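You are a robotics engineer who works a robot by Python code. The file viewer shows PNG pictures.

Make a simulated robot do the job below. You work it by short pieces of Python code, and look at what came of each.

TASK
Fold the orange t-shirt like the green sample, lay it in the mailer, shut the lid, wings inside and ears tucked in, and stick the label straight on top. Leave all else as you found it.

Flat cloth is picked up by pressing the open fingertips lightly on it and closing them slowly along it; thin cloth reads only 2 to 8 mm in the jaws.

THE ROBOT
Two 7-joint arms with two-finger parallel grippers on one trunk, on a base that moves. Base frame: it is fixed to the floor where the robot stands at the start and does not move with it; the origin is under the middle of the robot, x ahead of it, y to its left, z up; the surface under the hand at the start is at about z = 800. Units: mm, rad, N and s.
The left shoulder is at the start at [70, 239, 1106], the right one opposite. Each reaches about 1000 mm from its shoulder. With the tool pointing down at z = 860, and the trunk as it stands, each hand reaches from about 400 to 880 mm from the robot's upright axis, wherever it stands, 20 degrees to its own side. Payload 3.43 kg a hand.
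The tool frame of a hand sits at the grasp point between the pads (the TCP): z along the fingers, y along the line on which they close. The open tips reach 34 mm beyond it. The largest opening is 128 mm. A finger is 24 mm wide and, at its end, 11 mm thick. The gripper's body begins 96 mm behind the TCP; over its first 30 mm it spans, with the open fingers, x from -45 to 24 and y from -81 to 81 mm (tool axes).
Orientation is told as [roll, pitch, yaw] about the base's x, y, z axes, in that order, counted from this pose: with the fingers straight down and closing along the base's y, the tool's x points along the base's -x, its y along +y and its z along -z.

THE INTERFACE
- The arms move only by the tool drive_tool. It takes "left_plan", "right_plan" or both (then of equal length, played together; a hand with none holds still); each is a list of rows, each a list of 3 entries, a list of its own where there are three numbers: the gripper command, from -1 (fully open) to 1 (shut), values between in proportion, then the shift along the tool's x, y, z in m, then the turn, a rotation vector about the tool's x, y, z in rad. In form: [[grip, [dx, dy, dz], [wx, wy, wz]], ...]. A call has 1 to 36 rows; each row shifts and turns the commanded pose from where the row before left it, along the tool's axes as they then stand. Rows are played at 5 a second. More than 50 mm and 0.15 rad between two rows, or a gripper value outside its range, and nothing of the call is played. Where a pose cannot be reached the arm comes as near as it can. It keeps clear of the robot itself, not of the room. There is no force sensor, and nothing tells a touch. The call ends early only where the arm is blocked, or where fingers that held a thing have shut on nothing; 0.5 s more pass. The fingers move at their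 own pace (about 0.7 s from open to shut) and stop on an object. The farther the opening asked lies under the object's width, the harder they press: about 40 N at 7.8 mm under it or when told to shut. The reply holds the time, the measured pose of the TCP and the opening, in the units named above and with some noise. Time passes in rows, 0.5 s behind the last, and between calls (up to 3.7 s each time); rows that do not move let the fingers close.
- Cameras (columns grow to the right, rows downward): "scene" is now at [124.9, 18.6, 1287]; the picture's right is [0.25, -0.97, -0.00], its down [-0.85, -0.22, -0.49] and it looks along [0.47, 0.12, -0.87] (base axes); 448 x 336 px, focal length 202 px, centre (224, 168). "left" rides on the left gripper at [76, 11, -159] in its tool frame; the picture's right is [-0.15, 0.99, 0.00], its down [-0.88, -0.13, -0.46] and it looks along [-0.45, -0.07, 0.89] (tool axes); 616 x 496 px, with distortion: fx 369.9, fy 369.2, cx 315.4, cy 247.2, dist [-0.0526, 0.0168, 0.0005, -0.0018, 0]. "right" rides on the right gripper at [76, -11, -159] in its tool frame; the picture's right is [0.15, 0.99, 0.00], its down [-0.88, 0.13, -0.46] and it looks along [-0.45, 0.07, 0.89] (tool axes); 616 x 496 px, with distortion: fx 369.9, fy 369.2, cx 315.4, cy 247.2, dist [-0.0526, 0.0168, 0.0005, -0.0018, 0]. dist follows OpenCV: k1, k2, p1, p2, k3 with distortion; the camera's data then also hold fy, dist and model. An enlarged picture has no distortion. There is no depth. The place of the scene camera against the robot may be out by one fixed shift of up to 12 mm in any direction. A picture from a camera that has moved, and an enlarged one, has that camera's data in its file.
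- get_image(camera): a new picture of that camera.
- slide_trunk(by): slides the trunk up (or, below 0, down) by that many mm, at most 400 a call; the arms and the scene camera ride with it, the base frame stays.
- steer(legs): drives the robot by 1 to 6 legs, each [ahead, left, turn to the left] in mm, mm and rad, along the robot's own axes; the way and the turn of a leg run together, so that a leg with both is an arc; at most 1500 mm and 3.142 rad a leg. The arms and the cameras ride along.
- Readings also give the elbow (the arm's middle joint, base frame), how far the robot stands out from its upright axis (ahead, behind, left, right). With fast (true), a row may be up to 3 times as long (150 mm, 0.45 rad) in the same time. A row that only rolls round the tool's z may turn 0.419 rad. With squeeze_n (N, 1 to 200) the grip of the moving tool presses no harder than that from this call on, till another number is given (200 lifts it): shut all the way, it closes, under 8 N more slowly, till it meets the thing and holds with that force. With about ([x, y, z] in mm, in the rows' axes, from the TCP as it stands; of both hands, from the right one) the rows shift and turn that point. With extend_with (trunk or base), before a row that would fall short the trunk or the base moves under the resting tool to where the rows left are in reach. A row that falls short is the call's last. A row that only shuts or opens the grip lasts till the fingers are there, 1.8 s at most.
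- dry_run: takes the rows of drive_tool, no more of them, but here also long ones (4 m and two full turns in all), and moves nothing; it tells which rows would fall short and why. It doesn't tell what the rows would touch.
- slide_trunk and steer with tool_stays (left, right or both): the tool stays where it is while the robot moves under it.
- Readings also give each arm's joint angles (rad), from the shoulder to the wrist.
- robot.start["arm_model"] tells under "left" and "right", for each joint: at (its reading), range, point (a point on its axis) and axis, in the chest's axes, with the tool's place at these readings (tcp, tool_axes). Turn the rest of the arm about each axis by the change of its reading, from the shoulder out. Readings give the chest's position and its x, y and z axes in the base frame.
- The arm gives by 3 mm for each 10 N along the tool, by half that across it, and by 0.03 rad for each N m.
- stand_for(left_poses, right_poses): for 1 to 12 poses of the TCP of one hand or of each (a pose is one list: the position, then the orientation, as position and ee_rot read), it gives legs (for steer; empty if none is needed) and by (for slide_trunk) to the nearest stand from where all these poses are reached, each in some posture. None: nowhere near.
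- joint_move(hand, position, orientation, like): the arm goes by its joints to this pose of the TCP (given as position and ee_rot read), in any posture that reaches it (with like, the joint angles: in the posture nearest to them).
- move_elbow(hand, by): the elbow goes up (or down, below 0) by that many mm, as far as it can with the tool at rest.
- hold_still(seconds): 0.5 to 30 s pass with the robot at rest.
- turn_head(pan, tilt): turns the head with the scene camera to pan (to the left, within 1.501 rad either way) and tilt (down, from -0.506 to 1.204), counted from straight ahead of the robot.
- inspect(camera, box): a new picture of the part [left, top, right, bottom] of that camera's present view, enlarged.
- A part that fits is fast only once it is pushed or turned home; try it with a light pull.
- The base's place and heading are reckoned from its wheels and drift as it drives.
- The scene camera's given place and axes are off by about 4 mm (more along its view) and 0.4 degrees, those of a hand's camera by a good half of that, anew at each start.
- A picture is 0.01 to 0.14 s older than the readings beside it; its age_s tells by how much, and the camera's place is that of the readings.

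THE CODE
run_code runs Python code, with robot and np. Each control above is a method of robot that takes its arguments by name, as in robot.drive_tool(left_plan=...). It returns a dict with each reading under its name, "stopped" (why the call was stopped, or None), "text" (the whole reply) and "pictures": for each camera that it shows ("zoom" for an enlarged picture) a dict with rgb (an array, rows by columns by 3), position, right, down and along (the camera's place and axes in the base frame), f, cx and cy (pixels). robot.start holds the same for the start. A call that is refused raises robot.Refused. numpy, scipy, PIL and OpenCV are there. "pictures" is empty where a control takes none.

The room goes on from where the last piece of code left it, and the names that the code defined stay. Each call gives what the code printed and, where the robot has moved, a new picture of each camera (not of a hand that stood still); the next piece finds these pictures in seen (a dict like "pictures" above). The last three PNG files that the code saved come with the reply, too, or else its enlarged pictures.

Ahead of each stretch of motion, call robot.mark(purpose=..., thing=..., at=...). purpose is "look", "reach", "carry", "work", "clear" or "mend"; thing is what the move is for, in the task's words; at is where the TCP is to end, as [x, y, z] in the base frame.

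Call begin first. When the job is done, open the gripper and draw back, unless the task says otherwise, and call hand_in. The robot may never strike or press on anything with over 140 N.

Request:
begin()

```text
The code runs in /workdir/runs/start0.
clock: 0.0
left_position: [622.0, 347.4, 1038.2]
left_ee_rot: [0.0, 0.002, 0.0]
left_finger_gap: 128.1
left_joint angles: [1.993, 0.864, -1.758, 1.6, 1.845, -1.7, 0.728]
left_elbow: [348.0, 545.0, 1225.0]
right_position: [404.6, -178.8, 1100.4]
right_ee_rot: [0.0, 0.002, -0.002]
right_finger_gap: 128.1
right_joint angles: [2.1, 0.756, -1.464, 2.218, -0.979, 1.696, -1.618]
right_elbow: [357.0, -509.0, 1278.0]
trunk travel left (down, up): [-586.0, 354.0]
robot x, y, heading: [-0.4, 2.9, 0.003]
stands out: [680.0, 300.0, 620.0, 580.0]
chest position: [4.2, 0.5, 1106.0]
chest axes: [[1.0, 0.0, -0.0038], [0.0, 1.0, -0.0004], [0.0038, 0.0004, 1.0]]
head pan, tilt: [0.251, 1.061]
at 0 s; pictures: scene, right, left
```

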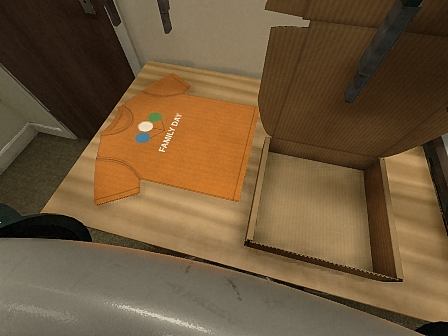

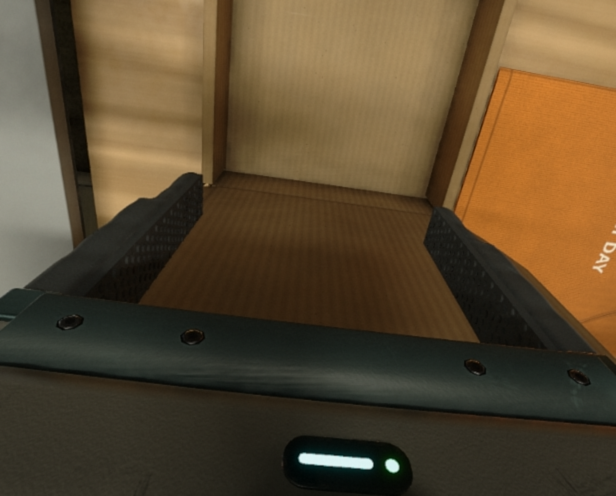

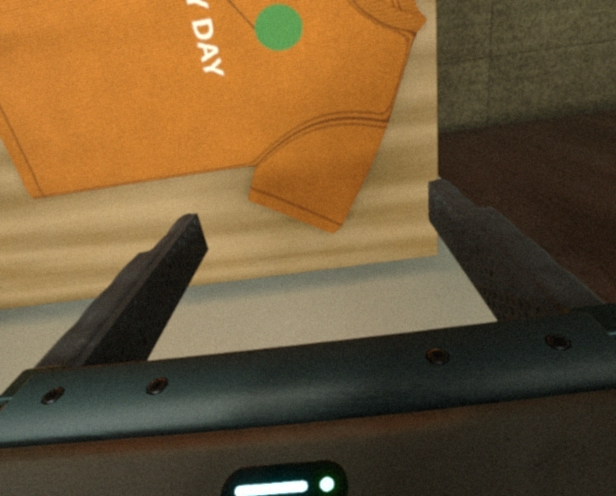

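```python
import json
print({k:(v if k not in('pictures','text') else None) for k,v in robot.start.items()})
for k,p in robot.start['pictures'].items():
    print(k,{a:(b if a!='rgb' else b.shape) for a,b in p.items()})
from PIL import Image
r=robot.inspect(camera='scene',box=[0,0,448,336])
print(r['text'])
z=r['pictures']['zoom']; print({a:(b if a!='rgb' else b.shape) for a,b in z.items()})
r=robot.inspect(camera='scene',box=[224,0,448,168])
r=robot.inspect(camera='scene',box=[224,130,448,336])
```

```text
{'stopped': None, 'text': None, 'clock': 0.0, 'left_position': [622.0, 347.4, 1038.2], 'left_ee_rot': [0.0, 0.002, 0.0], 'left_finger_gap': 128.1, 'left_joint angles': [1.993, 0.864, -1.758, 1.6, 1.845, -1.7, 0.728], 'left_elbow': [348.0, 545.0, 1225.0], 'right_position': [404.6, -178.8, 1100.4], 'right_ee_rot': [0.0, 0.002, -0.002], 'right_finger_gap': 128.1, 'right_joint angles': [2.1, 0.756, -1.464, 2.218, -0.979, 1.696, -1.618], 'right_elbow': [357.0, -509.0, 1278.0], 'trunk travel left (down, up)': [-586.0, 354.0], 'robot x, y, heading': [-0.4, 2.9, 0.003], 'stands out': [680.0, 300.0, 620.0, 580.0], 'chest position': [4.2, 0.5, 1106.0], 'chest axes': [[1.0, 0.0, -0.0038], [0.0, 1.0, -0.0004], [0.0038, 0.0004, 1.0]], 'head pan, tilt': [0.251, 1.061], 'pictures': None, 'arm_model': {'left': {'at': [1.99282, 0.86464, -1.75702, 1.60029, 1.84411, -1.6996, 0.7278], 'range': [[-1.15192, 2.96706], [-0.40143, 2.56563], [-2.56563, 2.56563], [0.03491, 2.51327], [-2.86234, 2.86234], [-2.00713, 2.00713], [-3.00197, 3.00197]], 'point': [[65.8, 162.8, 0.7], [65.8, 239.0, 0.7], [141.7, 336.7, 35.2], [343.7, 544.1, 120.3], [443.4, 497.2, 143.4], [612.7, 346.2, 173.6], [613.0, 346.2, 118.6]], 'axis': [[0.0, -1.0, -0.0004], [-0.4131, -0.0004, 0.9107], [-0.591, -0.7608, -0.2684],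 [0.2776, 0.1206, -0.9531], [-0.7397, 0.6598, -0.132], [-0.6652, -0.7467, -0.005], [-0.006, -0.0014, 1.0]], 'slides': [False, False, False, False, False, False, False], 'tcp': [614.1, 346.5, -62.4], 'tool_axes': [[-1.0, -0.0001, -0.006], [-0.0001, 1.0, 0.0014], [0.006, 0.0014, -1.0]]}, 'right': {'at': [2.09876, 0.75485, -1.46451, 2.21762, -0.97878, 1.69646, -1.61722], 'range': [[-1.15192, 2.96706], [-0.40143, 2.56563], [-2.56563, 2.56563], [0.03491, 2.51327], [-2.86234, 2.86234], [-2.00713, 2.00713], [-3.00197, 3.00197]], 'point': [[65.8, -163.8, 0.5], [65.8, -239.9, 0.5], [146.5, -328.0, 47.9], [352.1, -509.9, 172.9], [384.1, -406.8, 204.7], [394.9, -180.0, 233.7], [395.2, -179.9, 178.7]], 'axis': [[0.0, -1.0, -0.0004], [0.5071, 0.0004, -0.8619], [0.6277, -0.6854, 0.3691], [-0.5669, -0.0776, 0.8201], [0.0473, 0.9908, 0.1265], [-0.9988, 0.0484, -0.0054], [0.0055, 0.001, -1.0]], 'slides': [False, False, False, False, False, False, False], 'tcp': [396.2, -179.8, -2.3], 'tool_axes': [[-1.0, 0.0021, -0.0055], [0.002, 1.0, 0.001], [0.0055, 0.001, -1.0]]}}}
scene {'position': array([ 124.9,   18.6, 1287. ]), 'right': array([ 2.492e-01, -9.685e-01, -5.000e-04]), 'down': array([-0.847 , -0.2176, -0.4851]), 'along': array([ 0.4697,  0.1213, -0.8745]), 'f': 201.9, 'cx': 224.0, 'cy': 168.0, 'age_s': 0.03, 'rgb': (336, 448, 3)}
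right {'position': array([ 327.6, -190.1, 1261. ]), 'right': array([-1.442e-01,  9.895e-01,  7.000e-04]), 'down': array([0.8815, 0.1281, 0.4546]), 'along': array([ 0.4498,  0.0662, -0.8907]), 'f': 369.9, 'cx': 315.4, 'cy': 247.2, 'fy': 369.2, 'dist': array([-0.0526,  0.0168,  0.0005, -0.0018,  0.    ]), 'model': 'radial', 'age_s': 0.041, 'rgb': (496, 616, 3)}
left {'position': array([ 546.2,  358.1, 1198.1]), 'right': array([1.464e-01, 9.892e-01, 9.000e-04]), 'down': array([ 0.881 , -0.1307,  0.4547]), 'along': array([ 0.45  , -0.0658, -0.8906]), 'f': 369.9, 'cx': 315.4, 'cy': 247.2, 'fy': 369.2, 'dist': array([-0.0526,  0.0168,  0.0005, -0.0018,  0.    ]), 'model': 'radial', 'age_s': 0.034, 'rgb': (496, 616, 3)}
1.00 times; it has an f, cx and cy of its own
{'position': array([ 124.9,   18.6, 1287. ]), 'right': array([ 2.492e-01, -9.685e-01, -5.000e-04]), 'down': array([-0.847 , -0.2176, -0.4851]), 'along': array([ 0.4697,  0.1213, -0.8745]), 'f': 201.9, 'cx': 224.0, 'cy': 168.0, 'age_s': 0.03, 'rgb': (336, 448, 3)}
at 0 s; pictures: 002_zoom.png, 003_zoom.png, 004_zoom.png
```

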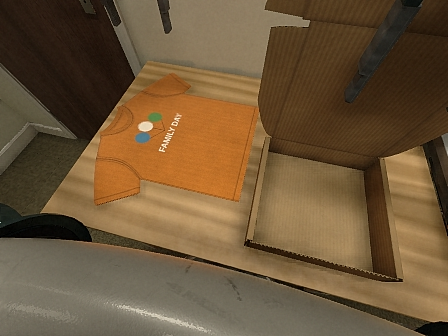

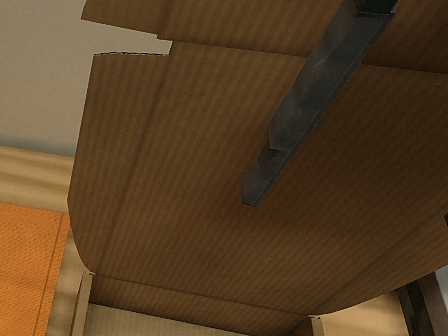

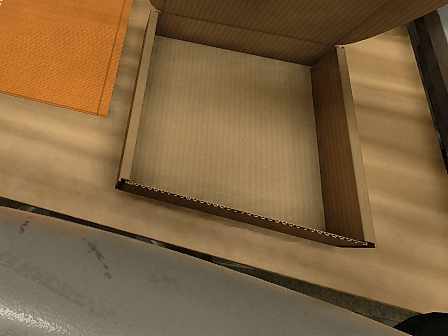

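```python
robot.mark(purpose='look',thing='green sample and label',at=[404.6,-178.8,1100.4])
r=robot.turn_head(pan=-0.65,tilt=0.85)
print(r['text'])
```

```text
clock: 1.6
left_position: [622.2, 347.6, 1038.1]
left_ee_rot: [0.0, 0.003, 0.0]
left_finger_gap: 128.1
left_joint angles: [1.993, 0.864, -1.758, 1.599, 1.845, -1.7, 0.726]
left_elbow: [348.0, 544.0, 1225.0]
right_position: [404.8, -178.6, 1100.7]
right_ee_rot: [0.0, 0.003, -0.002]
right_finger_gap: 128.1
right_joint angles: [2.1, 0.754, -1.464, 2.217, -0.977, 1.698, -1.618]
right_elbow: [357.0, -509.0, 1278.0]
trunk travel left (down, up): [-586.0, 354.0]
robot x, y, heading: [-0.4, 2.9, 0.003]
stands out: [680.0, 300.0, 620.0, 580.0]
chest position: [4.2, 0.5, 1106.0]
chest axes: [[1.0, 0.0, -0.0038], [0.0, 1.0, -0.0004], [0.0038, 0.0004, 1.0]]
head pan, tilt: [-0.648, 0.848]
at 2 s; pictures: scene
```

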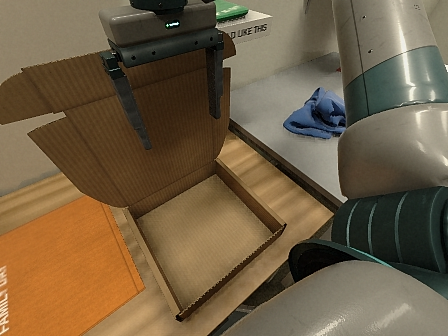

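```python
S1=seen['scene']
print({a:(b if a!='rgb' else b.shape) for a,b in S1.items()})
r=robot.inspect(camera='scene',box=[200,0,312,84])
r=robot.inspect(camera='scene',box=[224,0,448,168])
r=robot.inspect(camera='scene',box=[0,0,224,168])
```

```text
{'position': array([ 124.4,  -51.9, 1303.9]), 'right': array([-0.6035, -0.7973,  0.0026]), 'down': array([-0.6008,  0.4526, -0.6589]), 'along': array([ 0.5242, -0.3993, -0.7522]), 'f': 201.9, 'cx': 224.0, 'cy': 168.0, 'age_s': 0.037, 'rgb': (336, 448, 3)}
at 2 s; pictures: 007_zoom.png, 008_zoom.png, 009_zoom.png
```

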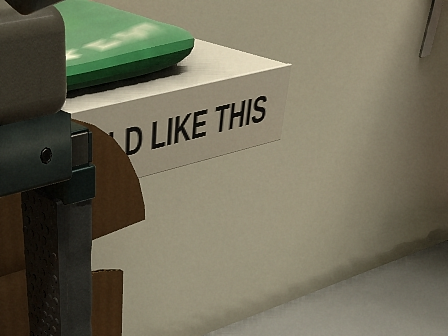

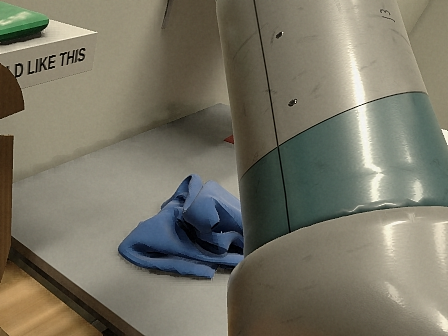

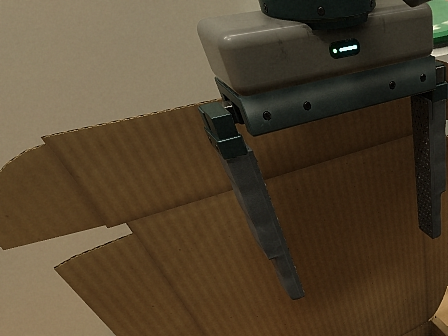

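```python
r=robot.turn_head(pan=-0.45,tilt=0.35)
print(r['text'])
```

```text
clock: 2.9
left_position: [622.2, 347.6, 1038.1]
left_ee_rot: [0.0, 0.003, 0.0]
left_finger_gap: 128.1
left_joint angles: [1.993, 0.864, -1.758, 1.599, 1.845, -1.7, 0.726]
left_elbow: [348.0, 545.0, 1225.0]
right_position: [404.8, -178.6, 1100.7]
right_ee_rot: [0.0, 0.003, -0.002]
right_finger_gap: 128.1
right_joint angles: [2.1, 0.754, -1.464, 2.217, -0.977, 1.698, -1.618]
right_elbow: [357.0, -509.0, 1278.0]
trunk travel left (down, up): [-586.0, 354.0]
robot x, y, heading: [-0.4, 2.9, 0.003]
stands out: [680.0, 300.0, 620.0, 580.0]
chest position: [4.2, 0.5, 1106.0]
chest axes: [[1.0, 0.0, -0.0038], [0.0, 1.0, -0.0004], [0.0038, 0.0004, 1.0]]
head pan, tilt: [-0.45, 0.351]
at 3 s; pictures: scene
```

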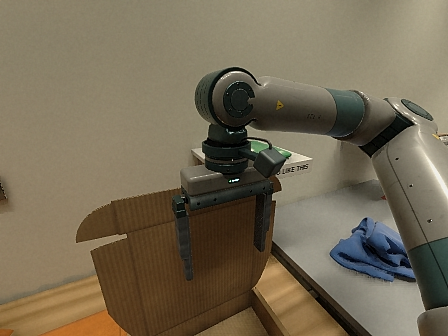

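```python
S2=seen['scene']
r=robot.inspect(camera='scene',box=[180,110,330,222])
r=robot.turn_head(pan=0.45,tilt=0.55)
S3=robot.get_image(camera='scene')['pictures']['scene']
Image.fromarray(r['pictures']['scene']['rgb']).save('a.png') if r['pictures'] else None
```

```text
at 5 s; pictures: scene, 012_zoom.png
```

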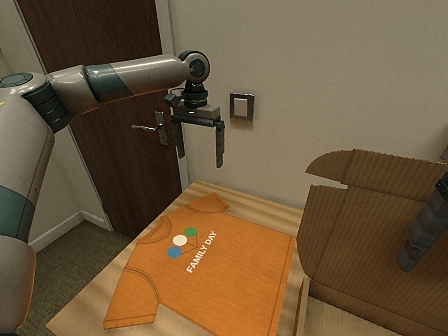

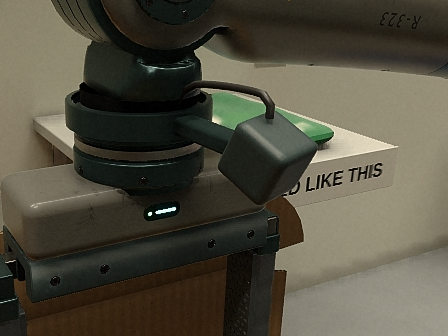

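```python
import cv2
from scipy.spatial.transform import Rotation as Rot
S0=robot.start['pictures']['scene'];R0=robot.start['pictures']['right'];L0=robot.start['pictures']['left']
def ray(p,u,v):
    if 'dist' in p and p.get('dist') is not None:
        K=np.array([[p['f'],0,p['cx']],[0,p.get('fy',p['f']),p['cy']],[0,0,1]])
        q=cv2.undistortPoints(np.array([[[u,v]]],float),K,np.array(p['dist'],float))[0,0]
    else: q=[(u-p['cx'])/p['f'],(v-p['cy'])/p.get('fy',p['f'])]
    d=np.array(p['right'])*q[0]+np.array(p['down'])*q[1]+np.array(p['along'])
    return np.array(p['position'],float),d/np.linalg.norm(d)
def onz(p,u,v,z=800):
    o,d=ray(p,u,v); return o+d*(z-o[2])/d[2]
def onplane(p,u,v,pt,n):
    o,d=ray(p,u,v); n=np.array(n,float); return o+d*((np.array(pt)-o)@n)/(d@n)
def proj(p,X):
    X=np.asarray(X,float)-np.array(p['position'])
    x=X@np.array(p['right']);y=X@np.array(p['down']);z=X@np.array(p['along'])
    a=x/z;b=y/z
    if p.get('dist') is not None:
        k1,k2,p1,p2,k3=p['dist'];r2=a*a+b*b;s=1+k1*r2+k2*r2*r2
        a,b=a*s+2*p1*a*b+p2*(r2+2*a*a), b*s+p1*(r2+2*b*b)+2*p2*a*b
    u=p['f']*a+p['cx'];v=p.get('fy',p['f'])*b+p['cy']
    u=np.where(z>0,u,-1e4);v=np.where(z>0,v,-1e4)
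    return np.stack([u,v],-1)
def tri(*obs):
    A=np.zeros((3,3));b=np.zeros(3);rs=[]
    for p,u,v in obs:
        o,d=ray(p,u,v);M=np.eye(3)-np.outer(d,d);A+=M;b+=M@o;rs.append((o,M))
    X=np.linalg.solve(A,b)
    return X.round(1),[round(float(np.linalg.norm(M@(X-o))),1) for o,M in rs]
def ortho(p,z,xr,yr,s=1.0,grid=50,name=None):
    # up=+x, left=+y
    xs=np.arange(xr[1],xr[0],-1/s);ys=np.arange(yr[1],yr[0],-1/s)
    Y,X=np.meshgrid(ys,xs);P=np.stack([X,Y,np.full_like(X,z)],-1)
    uv=proj(p,P).astype(np.float32)
    im=cv2.remap(np.ascontiguousarray(p['rgb']),uv[...,0],uv[...,1],cv2.INTER_CUBIC)
    if grid:
        ov=im.copy()
        for x in range(int(np.ceil(xr[0]/grid))*grid,int(xr[1]),grid):
            r=int(round((xr[1]-x)*s));cv2.line(ov,(0,r),(im.shape[1],r),(0,255,255),1)
        for y in range(int(np.ceil(yr[0]/grid))*grid,int(yr[1]),grid):
            c=int(round((yr[1]-y)*s));cv2.line(ov,(c,0),(c,im.shape[0]),(0,255,255),1)
        im=cv2.addWeighted(im,.7,ov,.3,0)
        for x in range(int(np.ceil(xr[0]/grid))*grid,int(xr[1]),grid):
            r=int(round((xr[1]-x)*s));cv2.putText(im,str(x),(2,r-2),0,.4,(255,255,255),1)
        for y in range(int(np.ceil(yr[0]/grid))*grid,int(yr[1]),grid):
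            c=int(round((yr[1]-y)*s));cv2.putText(im,str(y),(c+2,12),0,.4,(255,255,255),1)
    if name: Image.fromarray(im).save(name)
    return im
def zoom(cam,box):
    return robot.inspect(camera=cam,box=[int(b) for b in box])['pictures']['zoom']
ortho(S0,800,(150,900),(-500,700),0.9,name='o0.png')
ortho(S3,800,(150,900),(-500,700),0.9,name='o1.png')
ortho(L0,800,(350,900),(0,700),1.2,name='o2.png')
print(tri((S0,190,87),(L0,250,200)), tri((S0,173,74),(L0,335,232)), tri((S0,257,106),(L0,37,197)),tri((S0,155,117),(L0,278,27)))
```

```text
(array([666. , 273.2, 814.9]), [7.6, 7.6]) (array([720.9, 359.2, 810. ]), [6.5, 6.5]) (array([630.2,  36.4, 814.6]), [3.0, 3.0]) (array([508.4, 334.4, 811. ]), [7.0, 7.0])
at 5 s; pictures: o0.png, o1.png, o2.png
```

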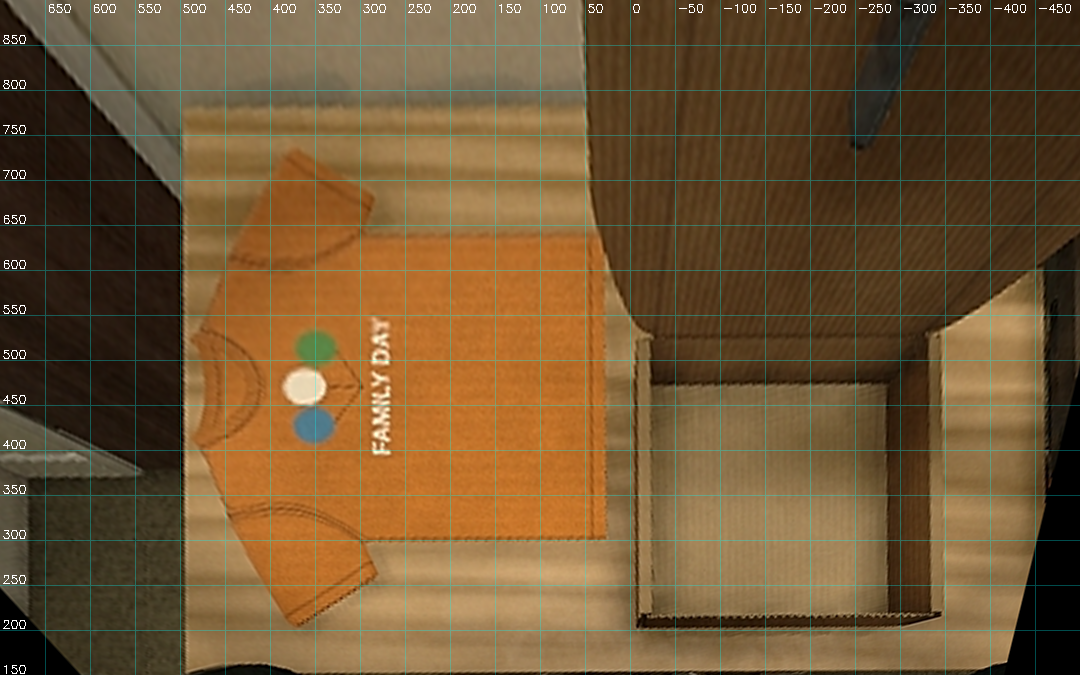

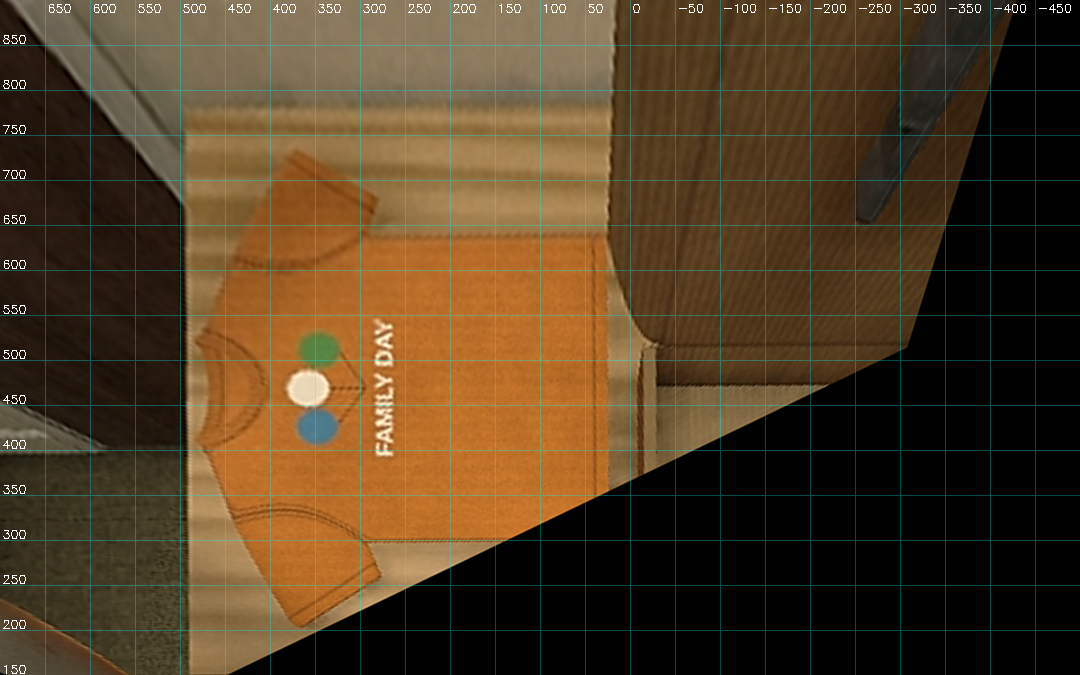

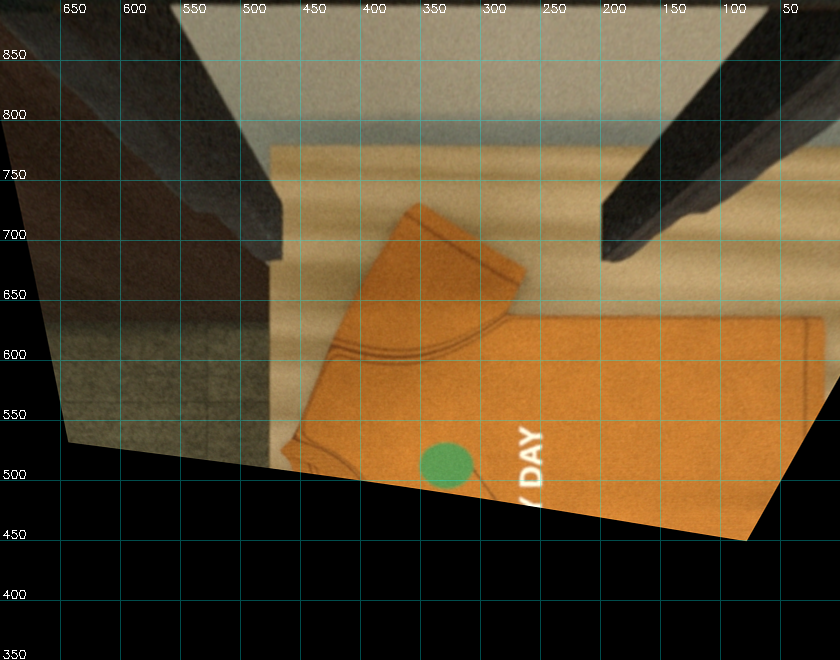

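```python
print({a:(b if a!='rgb' else b.shape) for a,b in S2.items()})
print({a:(b if a!='rgb' else b.shape) for a,b in S3.items()})
print(tri((S1,273,16.25),(S2,313.2,158.9)))
# lid top-left corner (flap)
print(tri((S1,20.5,68),(S2,111,200),(S3,352,149)))
print('ear tip',tri((S1,1,124.5),(S2,76,242),(S3,306,173)))
print('wing corner',tri((S0,271,27),(S1,27,133),(S2,90,251),(S3,310,184)))
for z in (1000,1050,1100): print(z,onz(S2,313.2,158.9,z),onz(S2,191,149.5,z))
ortho(R0,800,(150,700),(-600,200),1.2,name='o2.png')
Image.fromarray(cv2.resize(S2['rgb'],None,fx=2.5,fy=2.5,interpolation=cv2.INTER_CUBIC)).save('a.png')
Image.fromarray(cv2.resize(S1['rgb'],None,fx=2.5,fy=2.5,interpolation=cv2.INTER_CUBIC)).save('b.png')
```

```text
{'position': array([ 150.2,  -45.4, 1352.8]), 'right': array([-0.4357, -0.9001,  0.002 ]), 'down': array([-0.3128,  0.1493, -0.938 ]), 'along': array([ 0.844 , -0.4093, -0.3465]), 'f': 201.9, 'cx': 224.0, 'cy': 168.0, 'age_s': 0.04, 'rgb': (336, 448, 3)}
{'position': array([ 146.2,   44.5, 1332.1]), 'right': array([ 0.4343, -0.9008, -0.0013]), 'down': array([-0.4741, -0.2274, -0.8506]), 'along': array([ 0.7659,  0.37  , -0.5258]), 'f': 201.9, 'cx': 224.0, 'cy': 168.0, 'age_s': 0.047, 'rgb': (336, 448, 3)}
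(array([ 535.9, -515.9, 1176.9]), [0.8, 0.8])
(array([ 468.1,   -8.8, 1200.5]), [0.5, 0.5, 0.7])
ear tip (array([ 456.8,   44.2, 1149.8]), [0.5, 0.7, 0.4])
wing corner (array([ 466.3,   33. , 1123.4]), [0.2, 0.7, 1.1, 0.6])
1000 [ 924.33522421 -991.7732555  1000.        ] [1426.65421657 -418.46233799 1000.        ]
1050 [ 814.62218223 -857.6500617  1050.        ] [1245.75084121 -365.59069145 1050.        ]
1100 [ 704.90914025 -723.52686789 1100.        ] [1064.84746584 -312.71904491 1100.        ]
at 5 s; pictures: o2.png, a.png, b.png
```

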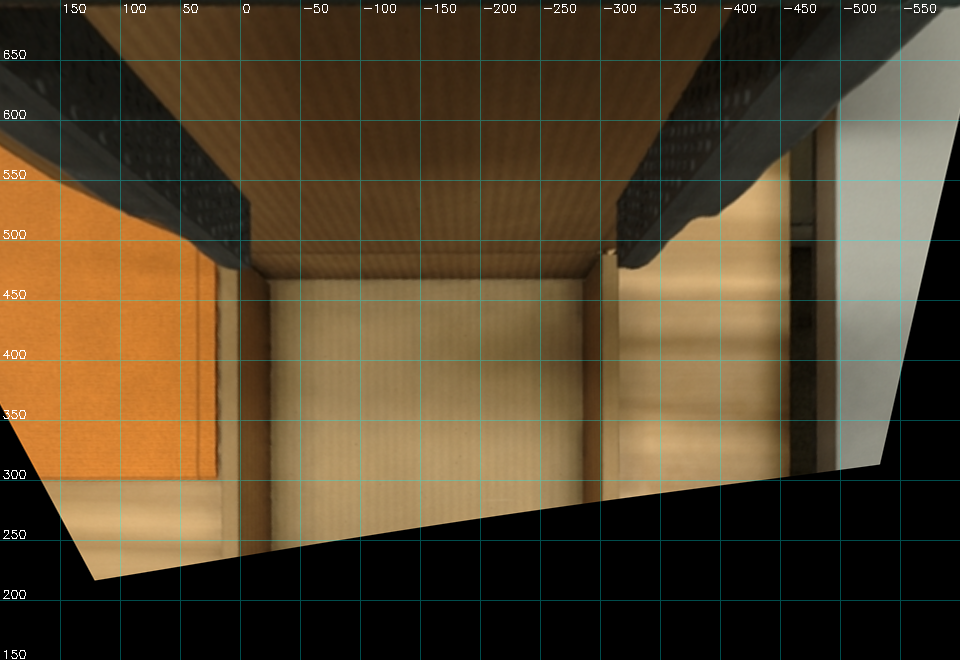

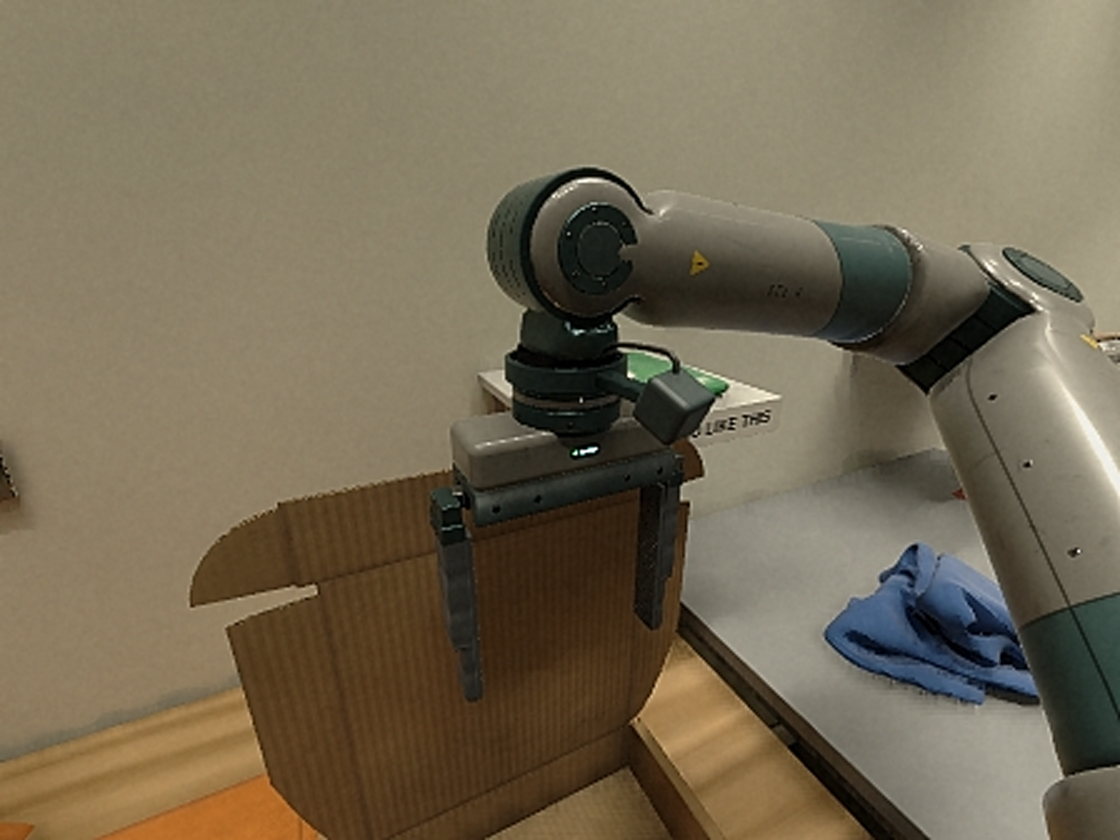

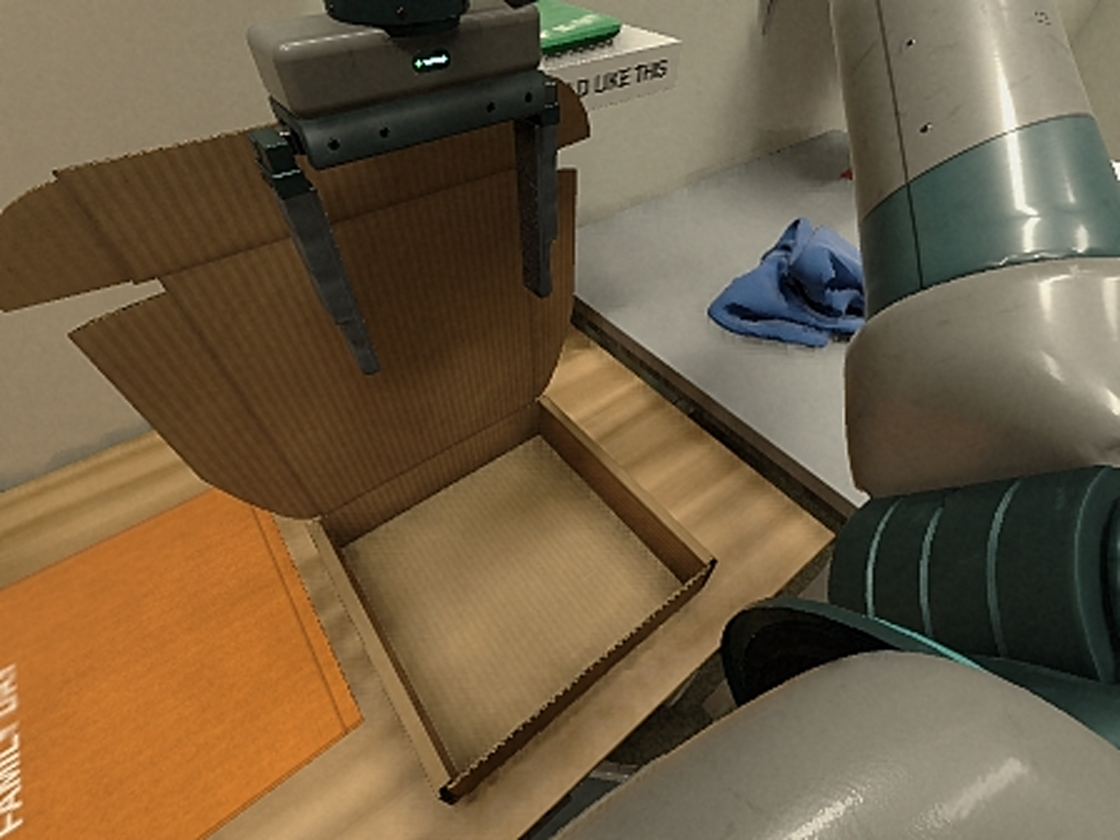

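```python
robot.mark(purpose='look',thing='green sample',at=[404.6,-178.8,1100.4])
r=robot.slide_trunk(by=320,tool_stays='both')
print(r['text'])
r=robot.turn_head(pan=-0.5,tilt=0.7)
print(r['text'])
```

```text
clock: 9.9
left_position: [621.9, 347.3, 1037.3]
left_ee_rot: [0.0, 0.003, 0.0]
left_finger_gap: 128.1
left_joint angles: [1.532, 0.857, -1.923, 1.623, 1.522, -1.19, 0.78]
left_elbow: [373.0, 543.0, 1403.0]
right_position: [404.5, -179.0, 1099.8]
right_ee_rot: [-0.002, 0.003, -0.002]
right_finger_gap: 128.1
right_joint angles: [1.531, 0.757, -1.838, 2.405, -1.812, 1.398, -1.466]
right_elbow: [402.0, -511.0, 1404.0]
trunk travel left (down, up): [-906.0, 34.0]
robot x, y, heading: [-0.4, 2.9, 0.003]
stands out: [680.0, 300.0, 630.0, 590.0]
chest position: [5.7, 0.6, 1425.2]
chest axes: [[1.0, 0.0, -0.004], [0.0, 1.0, -0.0004], [0.004, 0.0004, 1.0]]
head pan, tilt: [0.449, 0.55]
clock: 11.5
left_position: [622.1, 347.3, 1037.8]
left_ee_rot: [0.0, 0.003, 0.0]
left_finger_gap: 128.1
left_joint angles: [1.532, 0.857, -1.923, 1.625, 1.522, -1.19, 0.78]
left_elbow: [373.0, 543.0, 1403.0]
right_position: [404.8, -178.7, 1100.2]
right_ee_rot: [-0.002, 0.003, -0.002]
right_finger_gap: 128.1
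right_joint angles: [1.532, 0.757, -1.838, 2.405, -1.81, 1.398, -1.466]
right_elbow: [402.0, -511.0, 1404.0]
trunk travel left (down, up): [-906.0, 34.0]
robot x, y, heading: [-0.4, 2.9, 0.003]
stands out: [680.0, 300.0, 630.0, 590.0]
chest position: [5.8, 0.6, 1425.2]
chest axes: [[1.0, 0.0, -0.004], [0.0, 1.0, -0.0004], [0.004, 0.0004, 1.0]]
head pan, tilt: [-0.497, 0.7]
at 12 s; pictures: scene
```

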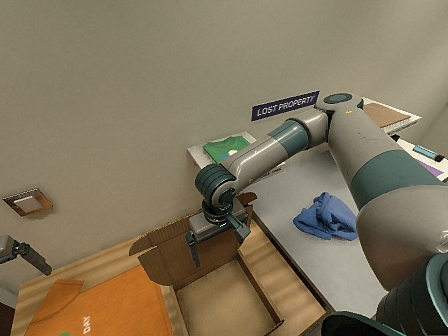

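```python
S4=seen['scene']
Z1=zoom('scene',[185,120,265,180])
Z2=zoom('scene',[336,90,448,200])
Z3=zoom('scene',[110,180,290,315])
```

```text
at 12 s; pictures: 019_zoom.png, 020_zoom.png, 021_zoom.png
```

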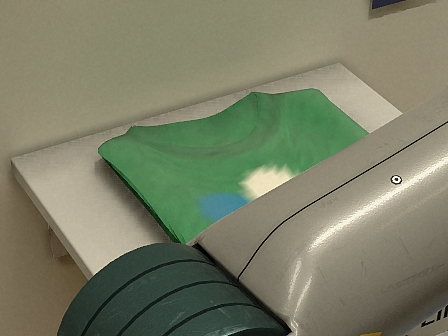

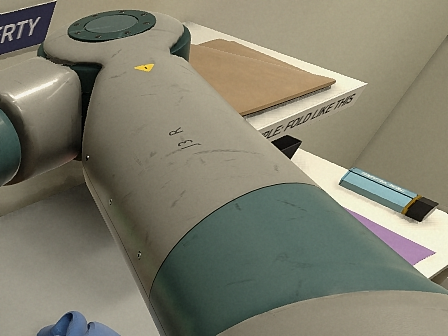

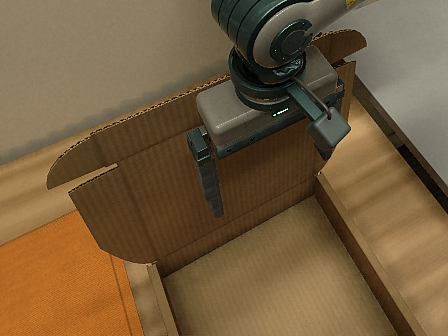

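```python
R_HOME=np.array([[-1,0,0],[0,1,0],[0,0,-1.]]).T
def Rof(rpy): return Rot.from_euler('xyz',rpy).as_matrix()@R_HOME
def rpy_of(R): return Rot.from_matrix(R@R_HOME.T).as_euler('xyz')
state={}
cmd={}
def upd(r):
    for k,v in r.items():
        if k not in('pictures',): state[k]=v
    return r
upd(r)
def pose(h): return np.array(state[h+'_position'],float),Rof(state[h+'_ee_rot'])
grip={'left':-1.0,'right':-1.0}
def g_of(mm): return float(np.clip(1-2*mm/128.0,-1,1))
def interp(p0,R0,g0,wps,step=40,astep=0.13):
    """wps: list of (p,R,g[,n]); returns absolute samples"""
    out=[]
    for w in wps:
        p1=np.array(w[0],float) if w[0] is not None else p0;R1=w[1] if w[1] is not None else R0;g1=w[2] if w[2] is not None else g0
        rv=Rot.from_matrix(R0.T@R1).as_rotvec()
        n=max(1,int(np.ceil(np.linalg.norm(p1-p0)/step-1e-6)),int(np.ceil(np.linalg.norm(rv)/astep-1e-6)))
        if len(w)>3 and w[3]: n=w[3]
        for i in range(1,n+1):
            t=i/n; out.append((p0+(p1-p0)*t,R0@Rot.from_rotvec(rv*t).as_matrix(),g0+(g1-g0)*t))
        p0,R0,g0=p1,R1,g1
    return out
def torows(p0,R0,samples):
    rows=[]
    for p,R,g in samples:
        rows.append([float(np.clip(g,-1,1)),(R0.T@(p-p0)/1000).tolist(),Rot.from_matrix(R0.T@R).as_rotvec().tolist()]);p0,R0=p,R
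    return rows
def show(r=None):
    if r is not None and r.get('stopped'): print('STOPPED',r['stopped'])
    for h in('left','right'): print(h,state[h+'_position'],state[h+'_ee_rot'],state[h+'_finger_gap'],'elbow',state[h+'_elbow'],state[h+'_joint angles'])
    print('t',state['clock'],'chest',state['chest position'],state['robot x, y, heading'])
p,R=pose('right')
rows=torows(p,R,interp(p,R,-1,[((340,-20,1020),Rof([0,0,0]),-1)]))
print(robot.dry_run(right_plan=rows)['text'])
```

```text
every row is in reach
at 12 s; pictures: scene
```

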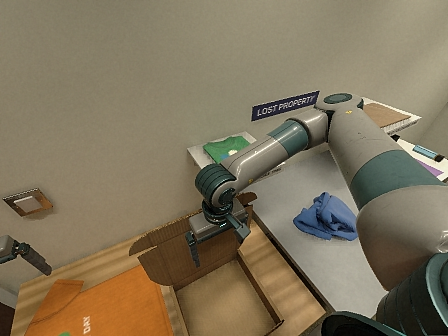

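```python
robot.mark(purpose='look',thing='green sample',at=[340,-20,1020])
r=upd(robot.drive_tool(right_plan=rows)); show(r)
S5=robot.get_image(camera='scene')['pictures']['scene']
Z4=zoom('scene',[190,120,270,180])
Z5=zoom('scene',[336,90,448,200])
```

```text
left [622.0, 347.2, 1038.3] [0.0, 0.003, 0.0] 128.1 elbow [373.0, 543.0, 1404.0] [1.532, 0.857, -1.923, 1.625, 1.522, -1.19, 0.782]
right [339.8, -19.9, 1020.5] [0.0, 0.002, -0.002] 128.1 elbow [473.0, -326.0, 1306.0] [1.304, 0.274, -1.876, 2.297, -2.018, 1.471, -1.054]
t 13.3 chest [5.7, 1.1, 1426.1] [-0.4, 2.9, 0.003]
at 13 s; pictures: scene, right, 026_zoom.png, 027_zoom.png
```

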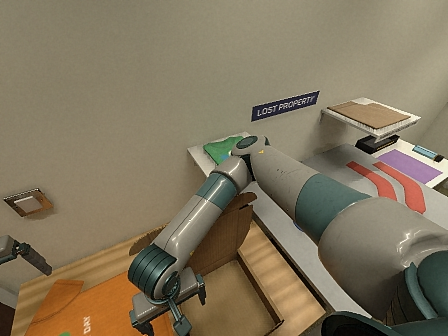

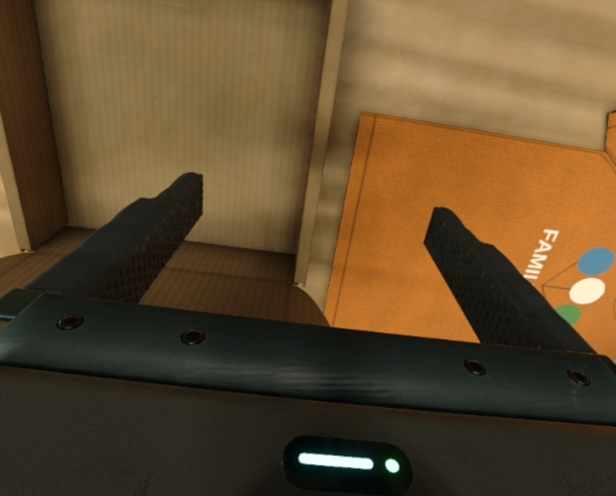

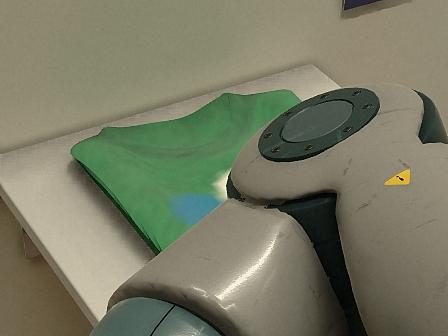

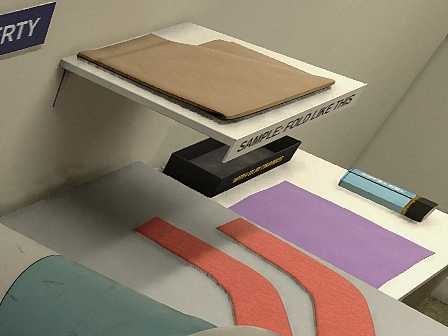

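```python
import time
AM=robot.start['arm_model']
def fk(h,q,chest=None,axes=None):
    m=AM[h];R=np.eye(3);t=np.zeros(3);pts=[];axs=[]
    for i in range(7):
        p=np.array(m['point'][i]);a=np.array(m['axis'][i]);a=a/np.linalg.norm(a)
        pts.append(R@p+t);axs.append(R@a)
        Ri=Rot.from_rotvec(a*(q[i]-m['at'][i])).as_matrix()
        t=t+R@(p-Ri@p);R=R@Ri
    tcp=R@np.array(m['tcp'])+t;Rt=R@np.array(m['tool_axes']).T
    C=np.array(state['chest axes'] if axes is None else axes).T;c=np.array(state['chest position'] if chest is None else chest)
    return C@tcp+c,C@Rt,np.array(pts)@C.T+c,np.array(axs)@C.T
for h in('left','right'):
    t,Rt,pts,_=fk(h,state[h+'_joint angles']);print(t.round(1),rpy_of(Rt).round(3));print(pts.round(0))
print(tri((S1,273,16.25),(S2,313.2,158.9)))
print('shelf back left',tri((Z1,12,159),(S2,191,149.5)))
print('sample back-left',tri((Z1,99,151),(Z4,71,151)))
for nm,(u,v) in dict(shelfBL=(12,159),shelfBR=(342,63),sBL=(99,151),sBR=(320,90),c1=(134,126),c2=(253,92),lside=(180,243),rside=(368,133)).items():
    print(nm,onz(Z1,u,v,1165).round(0),onz(Z1,u,v,1180).round(0))
Image.fromarray(cv2.resize(S5['rgb'],None,fx=2.5,fy=2.5,interpolation=cv2.INTER_CUBIC)).save('a.png')
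```

```text
[ 619.   346.7 1041.1] [-0.001 -0.001  0.   ]
[[  72.  164. 1426.]
 [  71.  240. 1426.]
 [ 156.  337. 1423.]
 [ 374.  544. 1403.]
 [ 468.  497. 1362.]
 [ 619.  347. 1277.]
 [ 619.  347. 1222.]]
[ 336.9  -19.6 1022.7] [ 0.002 -0.002 -0.002]
[[  72. -163. 1426.]
 [  72. -239. 1426.]
 [ 191. -274. 1394.]
 [ 475. -325. 1306.]
 [ 448. -218. 1281.]
 [ 336.  -20. 1259.]
 [ 336.  -20. 1204.]]
(array([ 535.9, -515.9, 1176.9]), [0.8, 0.8])
shelf back left (array([ 792.9, -233.4, 1175.2]), [0.2, 0.2])
sample back-left (array([1101.1, -420.6,  935.9]), [0.3, 0.3])
shelfBL [ 807. -238. 1165.] [ 786. -232. 1180.]
shelfBR [ 809. -525. 1165.] [ 787. -510. 1180.]
sBL [ 787. -298. 1165.] [ 766. -290. 1180.]
sBR [ 782. -486. 1165.] [ 761. -472. 1180.]
c1 [ 805. -334. 1165.] [ 783. -325. 1180.]
c2 [ 804. -438. 1165.] [ 783. -426. 1180.]
lside [ 663. -301. 1165.] [ 646. -293. 1180.]
rside [ 713. -485. 1165.] [ 694. -471. 1180.]
at 13 s; pictures: a.png
```

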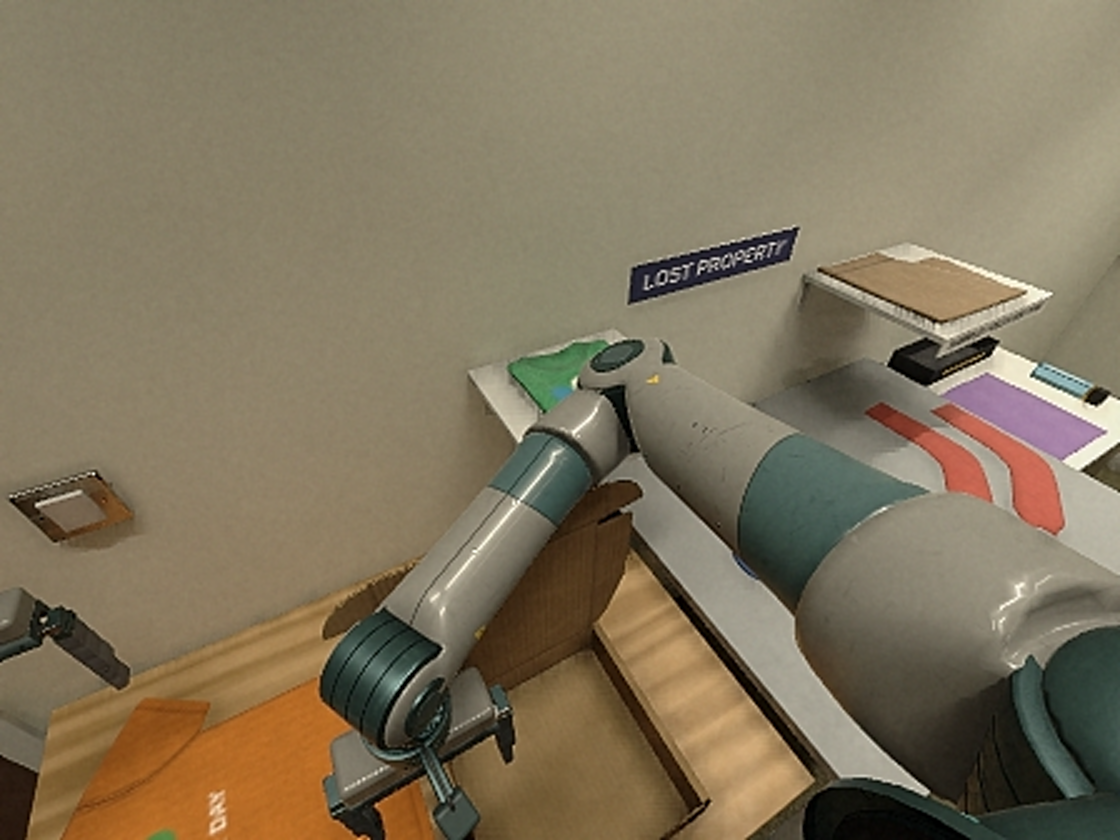

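```python
R1=robot.get_image(camera='right')['pictures']['right']
L1=robot.get_image(camera='left')['pictures']['left']
a=zoom('right',[280,90,404,190]); b=zoom('right',[250,230,374,330]); c=zoom('left',[330,0,454,100])
```

```text
at 13 s; pictures: 031_zoom.png, 032_zoom.png, 033_zoom.png
```

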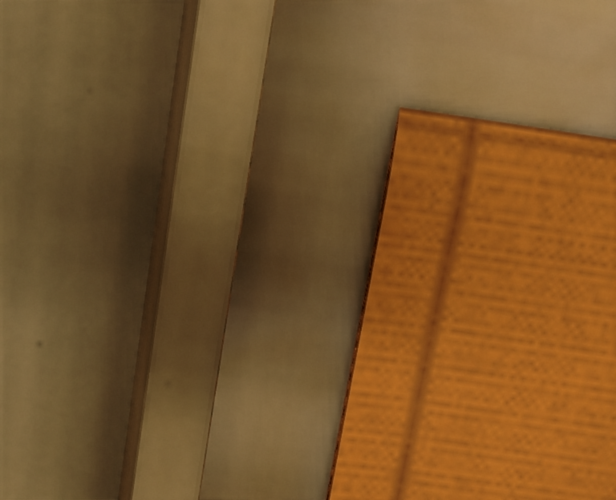

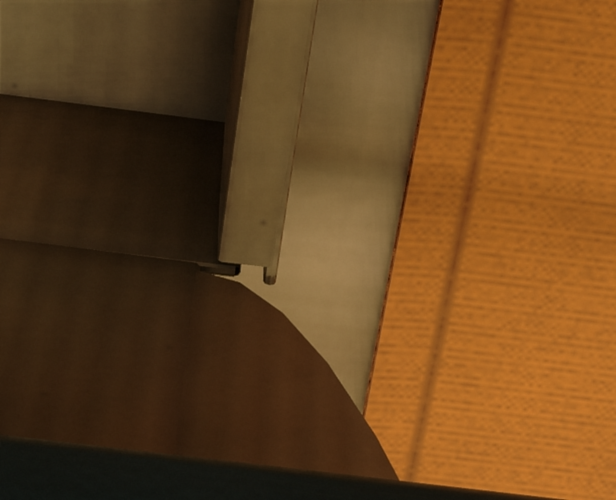

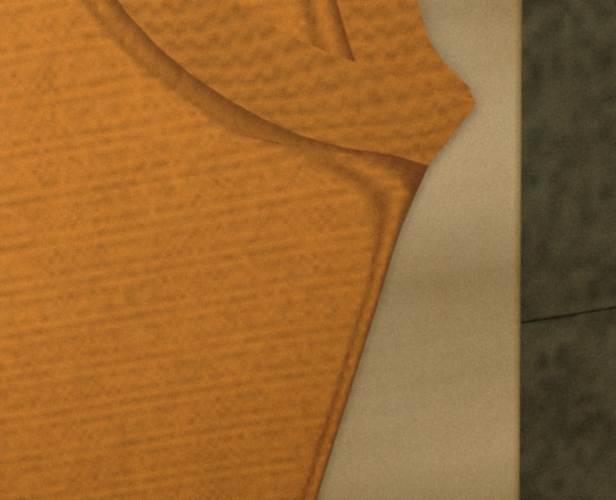

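```python
print('room corner',onz(S3,85,218,0).round(0),onz(S3,35,260,0).round(0))
def big(p,box,s=6,name='a.png',grid=10):
    l,t,r_,b=box; im=cv2.resize(p['rgb'][t:b,l:r_],None,fx=s,fy=s,interpolation=cv2.INTER_CUBIC)
    ov=im.copy()
    if grid:
        for u in range((l//grid+1)*grid,r_,grid):
            c=int((u-l+.5)*s);cv2.line(ov,(c,0),(c,im.shape[0]),(0,255,255),1);cv2.putText(im,str(u),(c+1,10),0,.35,(255,255,255),1)
        for v in range((t//grid+1)*grid,b,grid):
            c=int((v-t+.5)*s);cv2.line(ov,(0,c),(im.shape[1],c),(0,255,255),1);cv2.putText(im,str(v),(0,c-1),0,.35,(255,255,255),1)
        im=cv2.addWeighted(im,.8,ov,.2,0)
    Image.fromarray(im).save(name)
def orange(rgb):
    h=cv2.cvtColor(np.ascontiguousarray(rgb),cv2.COLOR_RGB2HSV)
    return (h[...,1]>175)&(h[...,0]>5)&(h[...,0]<20)&(h[...,2]>110)
print('hem corner',tri((R0,499,68),(R1,360.3,111.8)))
print('green balloon',tri((L1,278.3,27),(R1,566,316)))
print('box floor back-left',tri((R0,425,199),(R1,295,254)),'back-right',tri((R0,226,171),(R1,68,226)))
big(R0,[400,40,560,230],5,'a.png');big(R1,[0,150,340,320],3,'b.png',20)
ortho(R1,800,(150,560),(-350,400),1.4,name='c.png')
```

```text
room corner [ 779. 1736.    0.] [ 355. 1665.    0.]
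hem corner (array([301.4,  19.3, 799.4]), [0.3, 0.3])
green balloon (array([508.8, 331. , 804.7]), [4.2, 4.2])
box floor back-left (array([466.7, -24.9, 803.8]), [1.0, 1.0]) back-right (array([ 466.6, -283. ,  805.5]), [0.6, 0.6])
at 13 s; pictures: a.png, b.png, c.png
```

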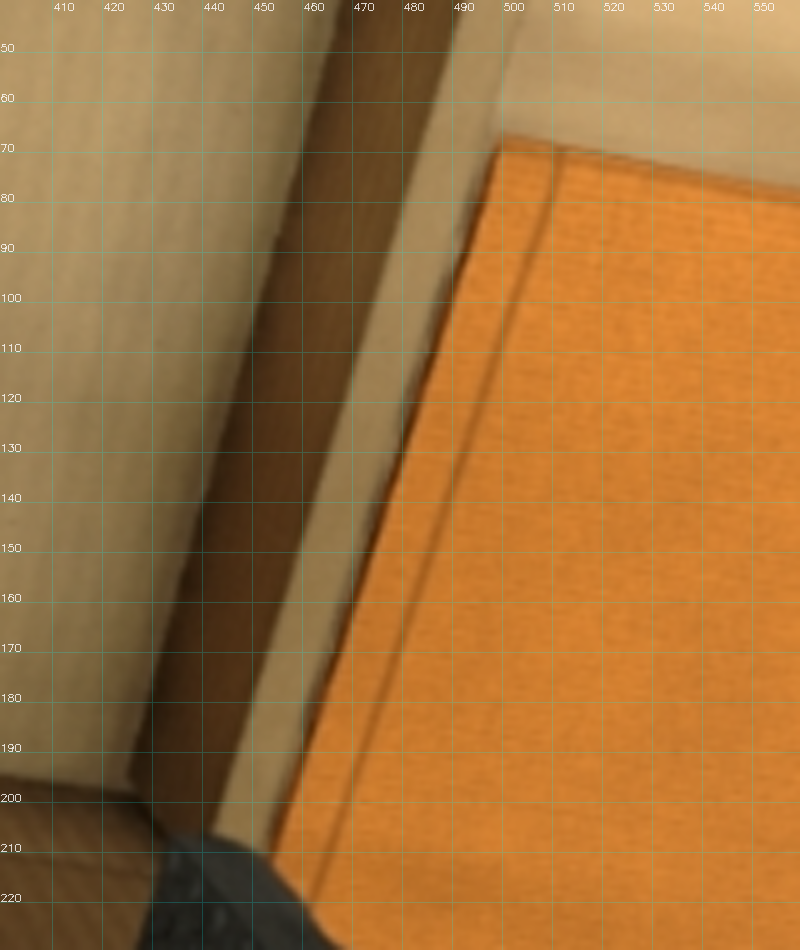

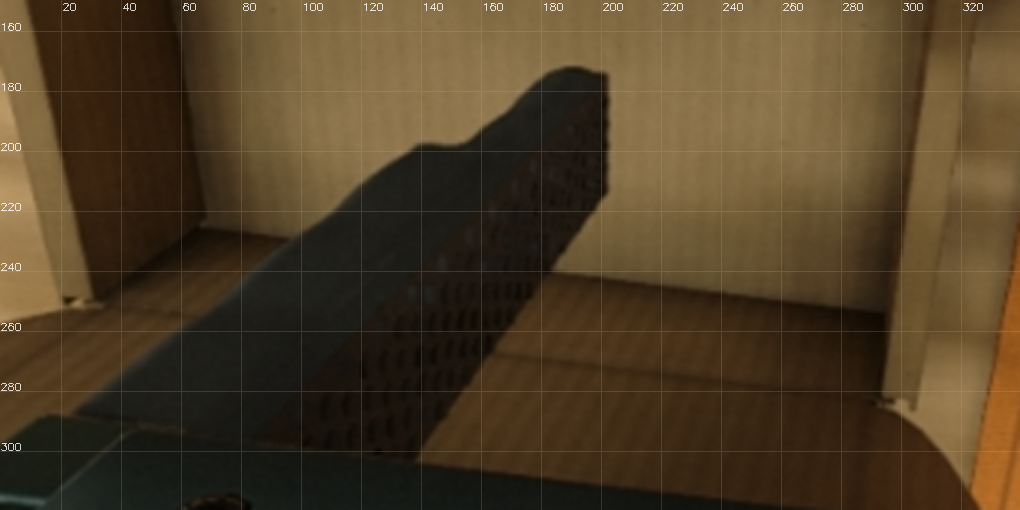

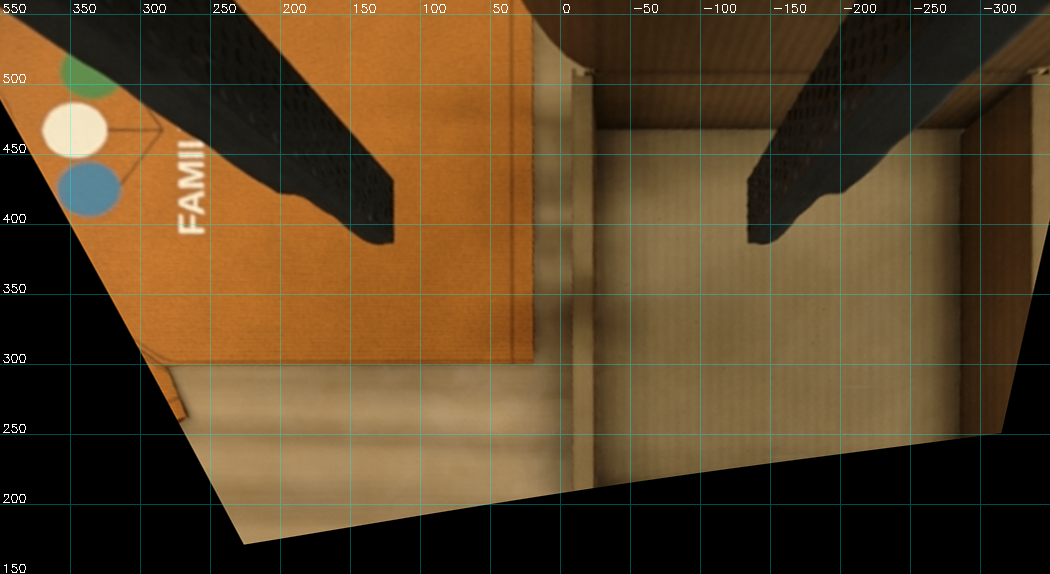

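```python
robot.mark(purpose='reach',thing='orange t-shirt',at=[190,180,1020])
r=upd(robot.steer(legs=[[-150,40,0],[0,160,0]])); show(r); print(r['stands out'])
S6=robot.get_image(camera='scene')['pictures']['scene']
uv=proj(S6,[660,-378,1185]);print(uv)
Z6=zoom('scene',[uv[0]-40,uv[1]-30,uv[0]+40,uv[1]+30])
uv=proj(S6,[620,-50,800]);print(uv)
Z7=zoom('scene',[uv[0]-60,uv[1]-45,uv[0]+60,uv[1]+45])
```

```text
left [475.8, 553.0, 1038.1] [-0.002, 0.003, -0.002] 128.1 elbow [227.0, 749.0, 1404.0] [1.532, 0.857, -1.923, 1.623, 1.522, -1.19, 0.78]
right [193.0, 185.7, 1020.8] [0.002, 0.0, -0.004] 128.1 elbow [326.0, -120.0, 1306.0] [1.304, 0.276, -1.876, 2.299, -2.021, 1.471, -1.052]
t 16.7 chest [-140.8, 207.0, 1426.1] [-149.6, 204.9, 0.005]
[680.0, 300.0, 630.0, 400.0]
[257.22183578 124.70414618]
[201.45218054 210.10301132]
at 17 s; pictures: scene, right, left, 036_zoom.png, 037_zoom.png
```

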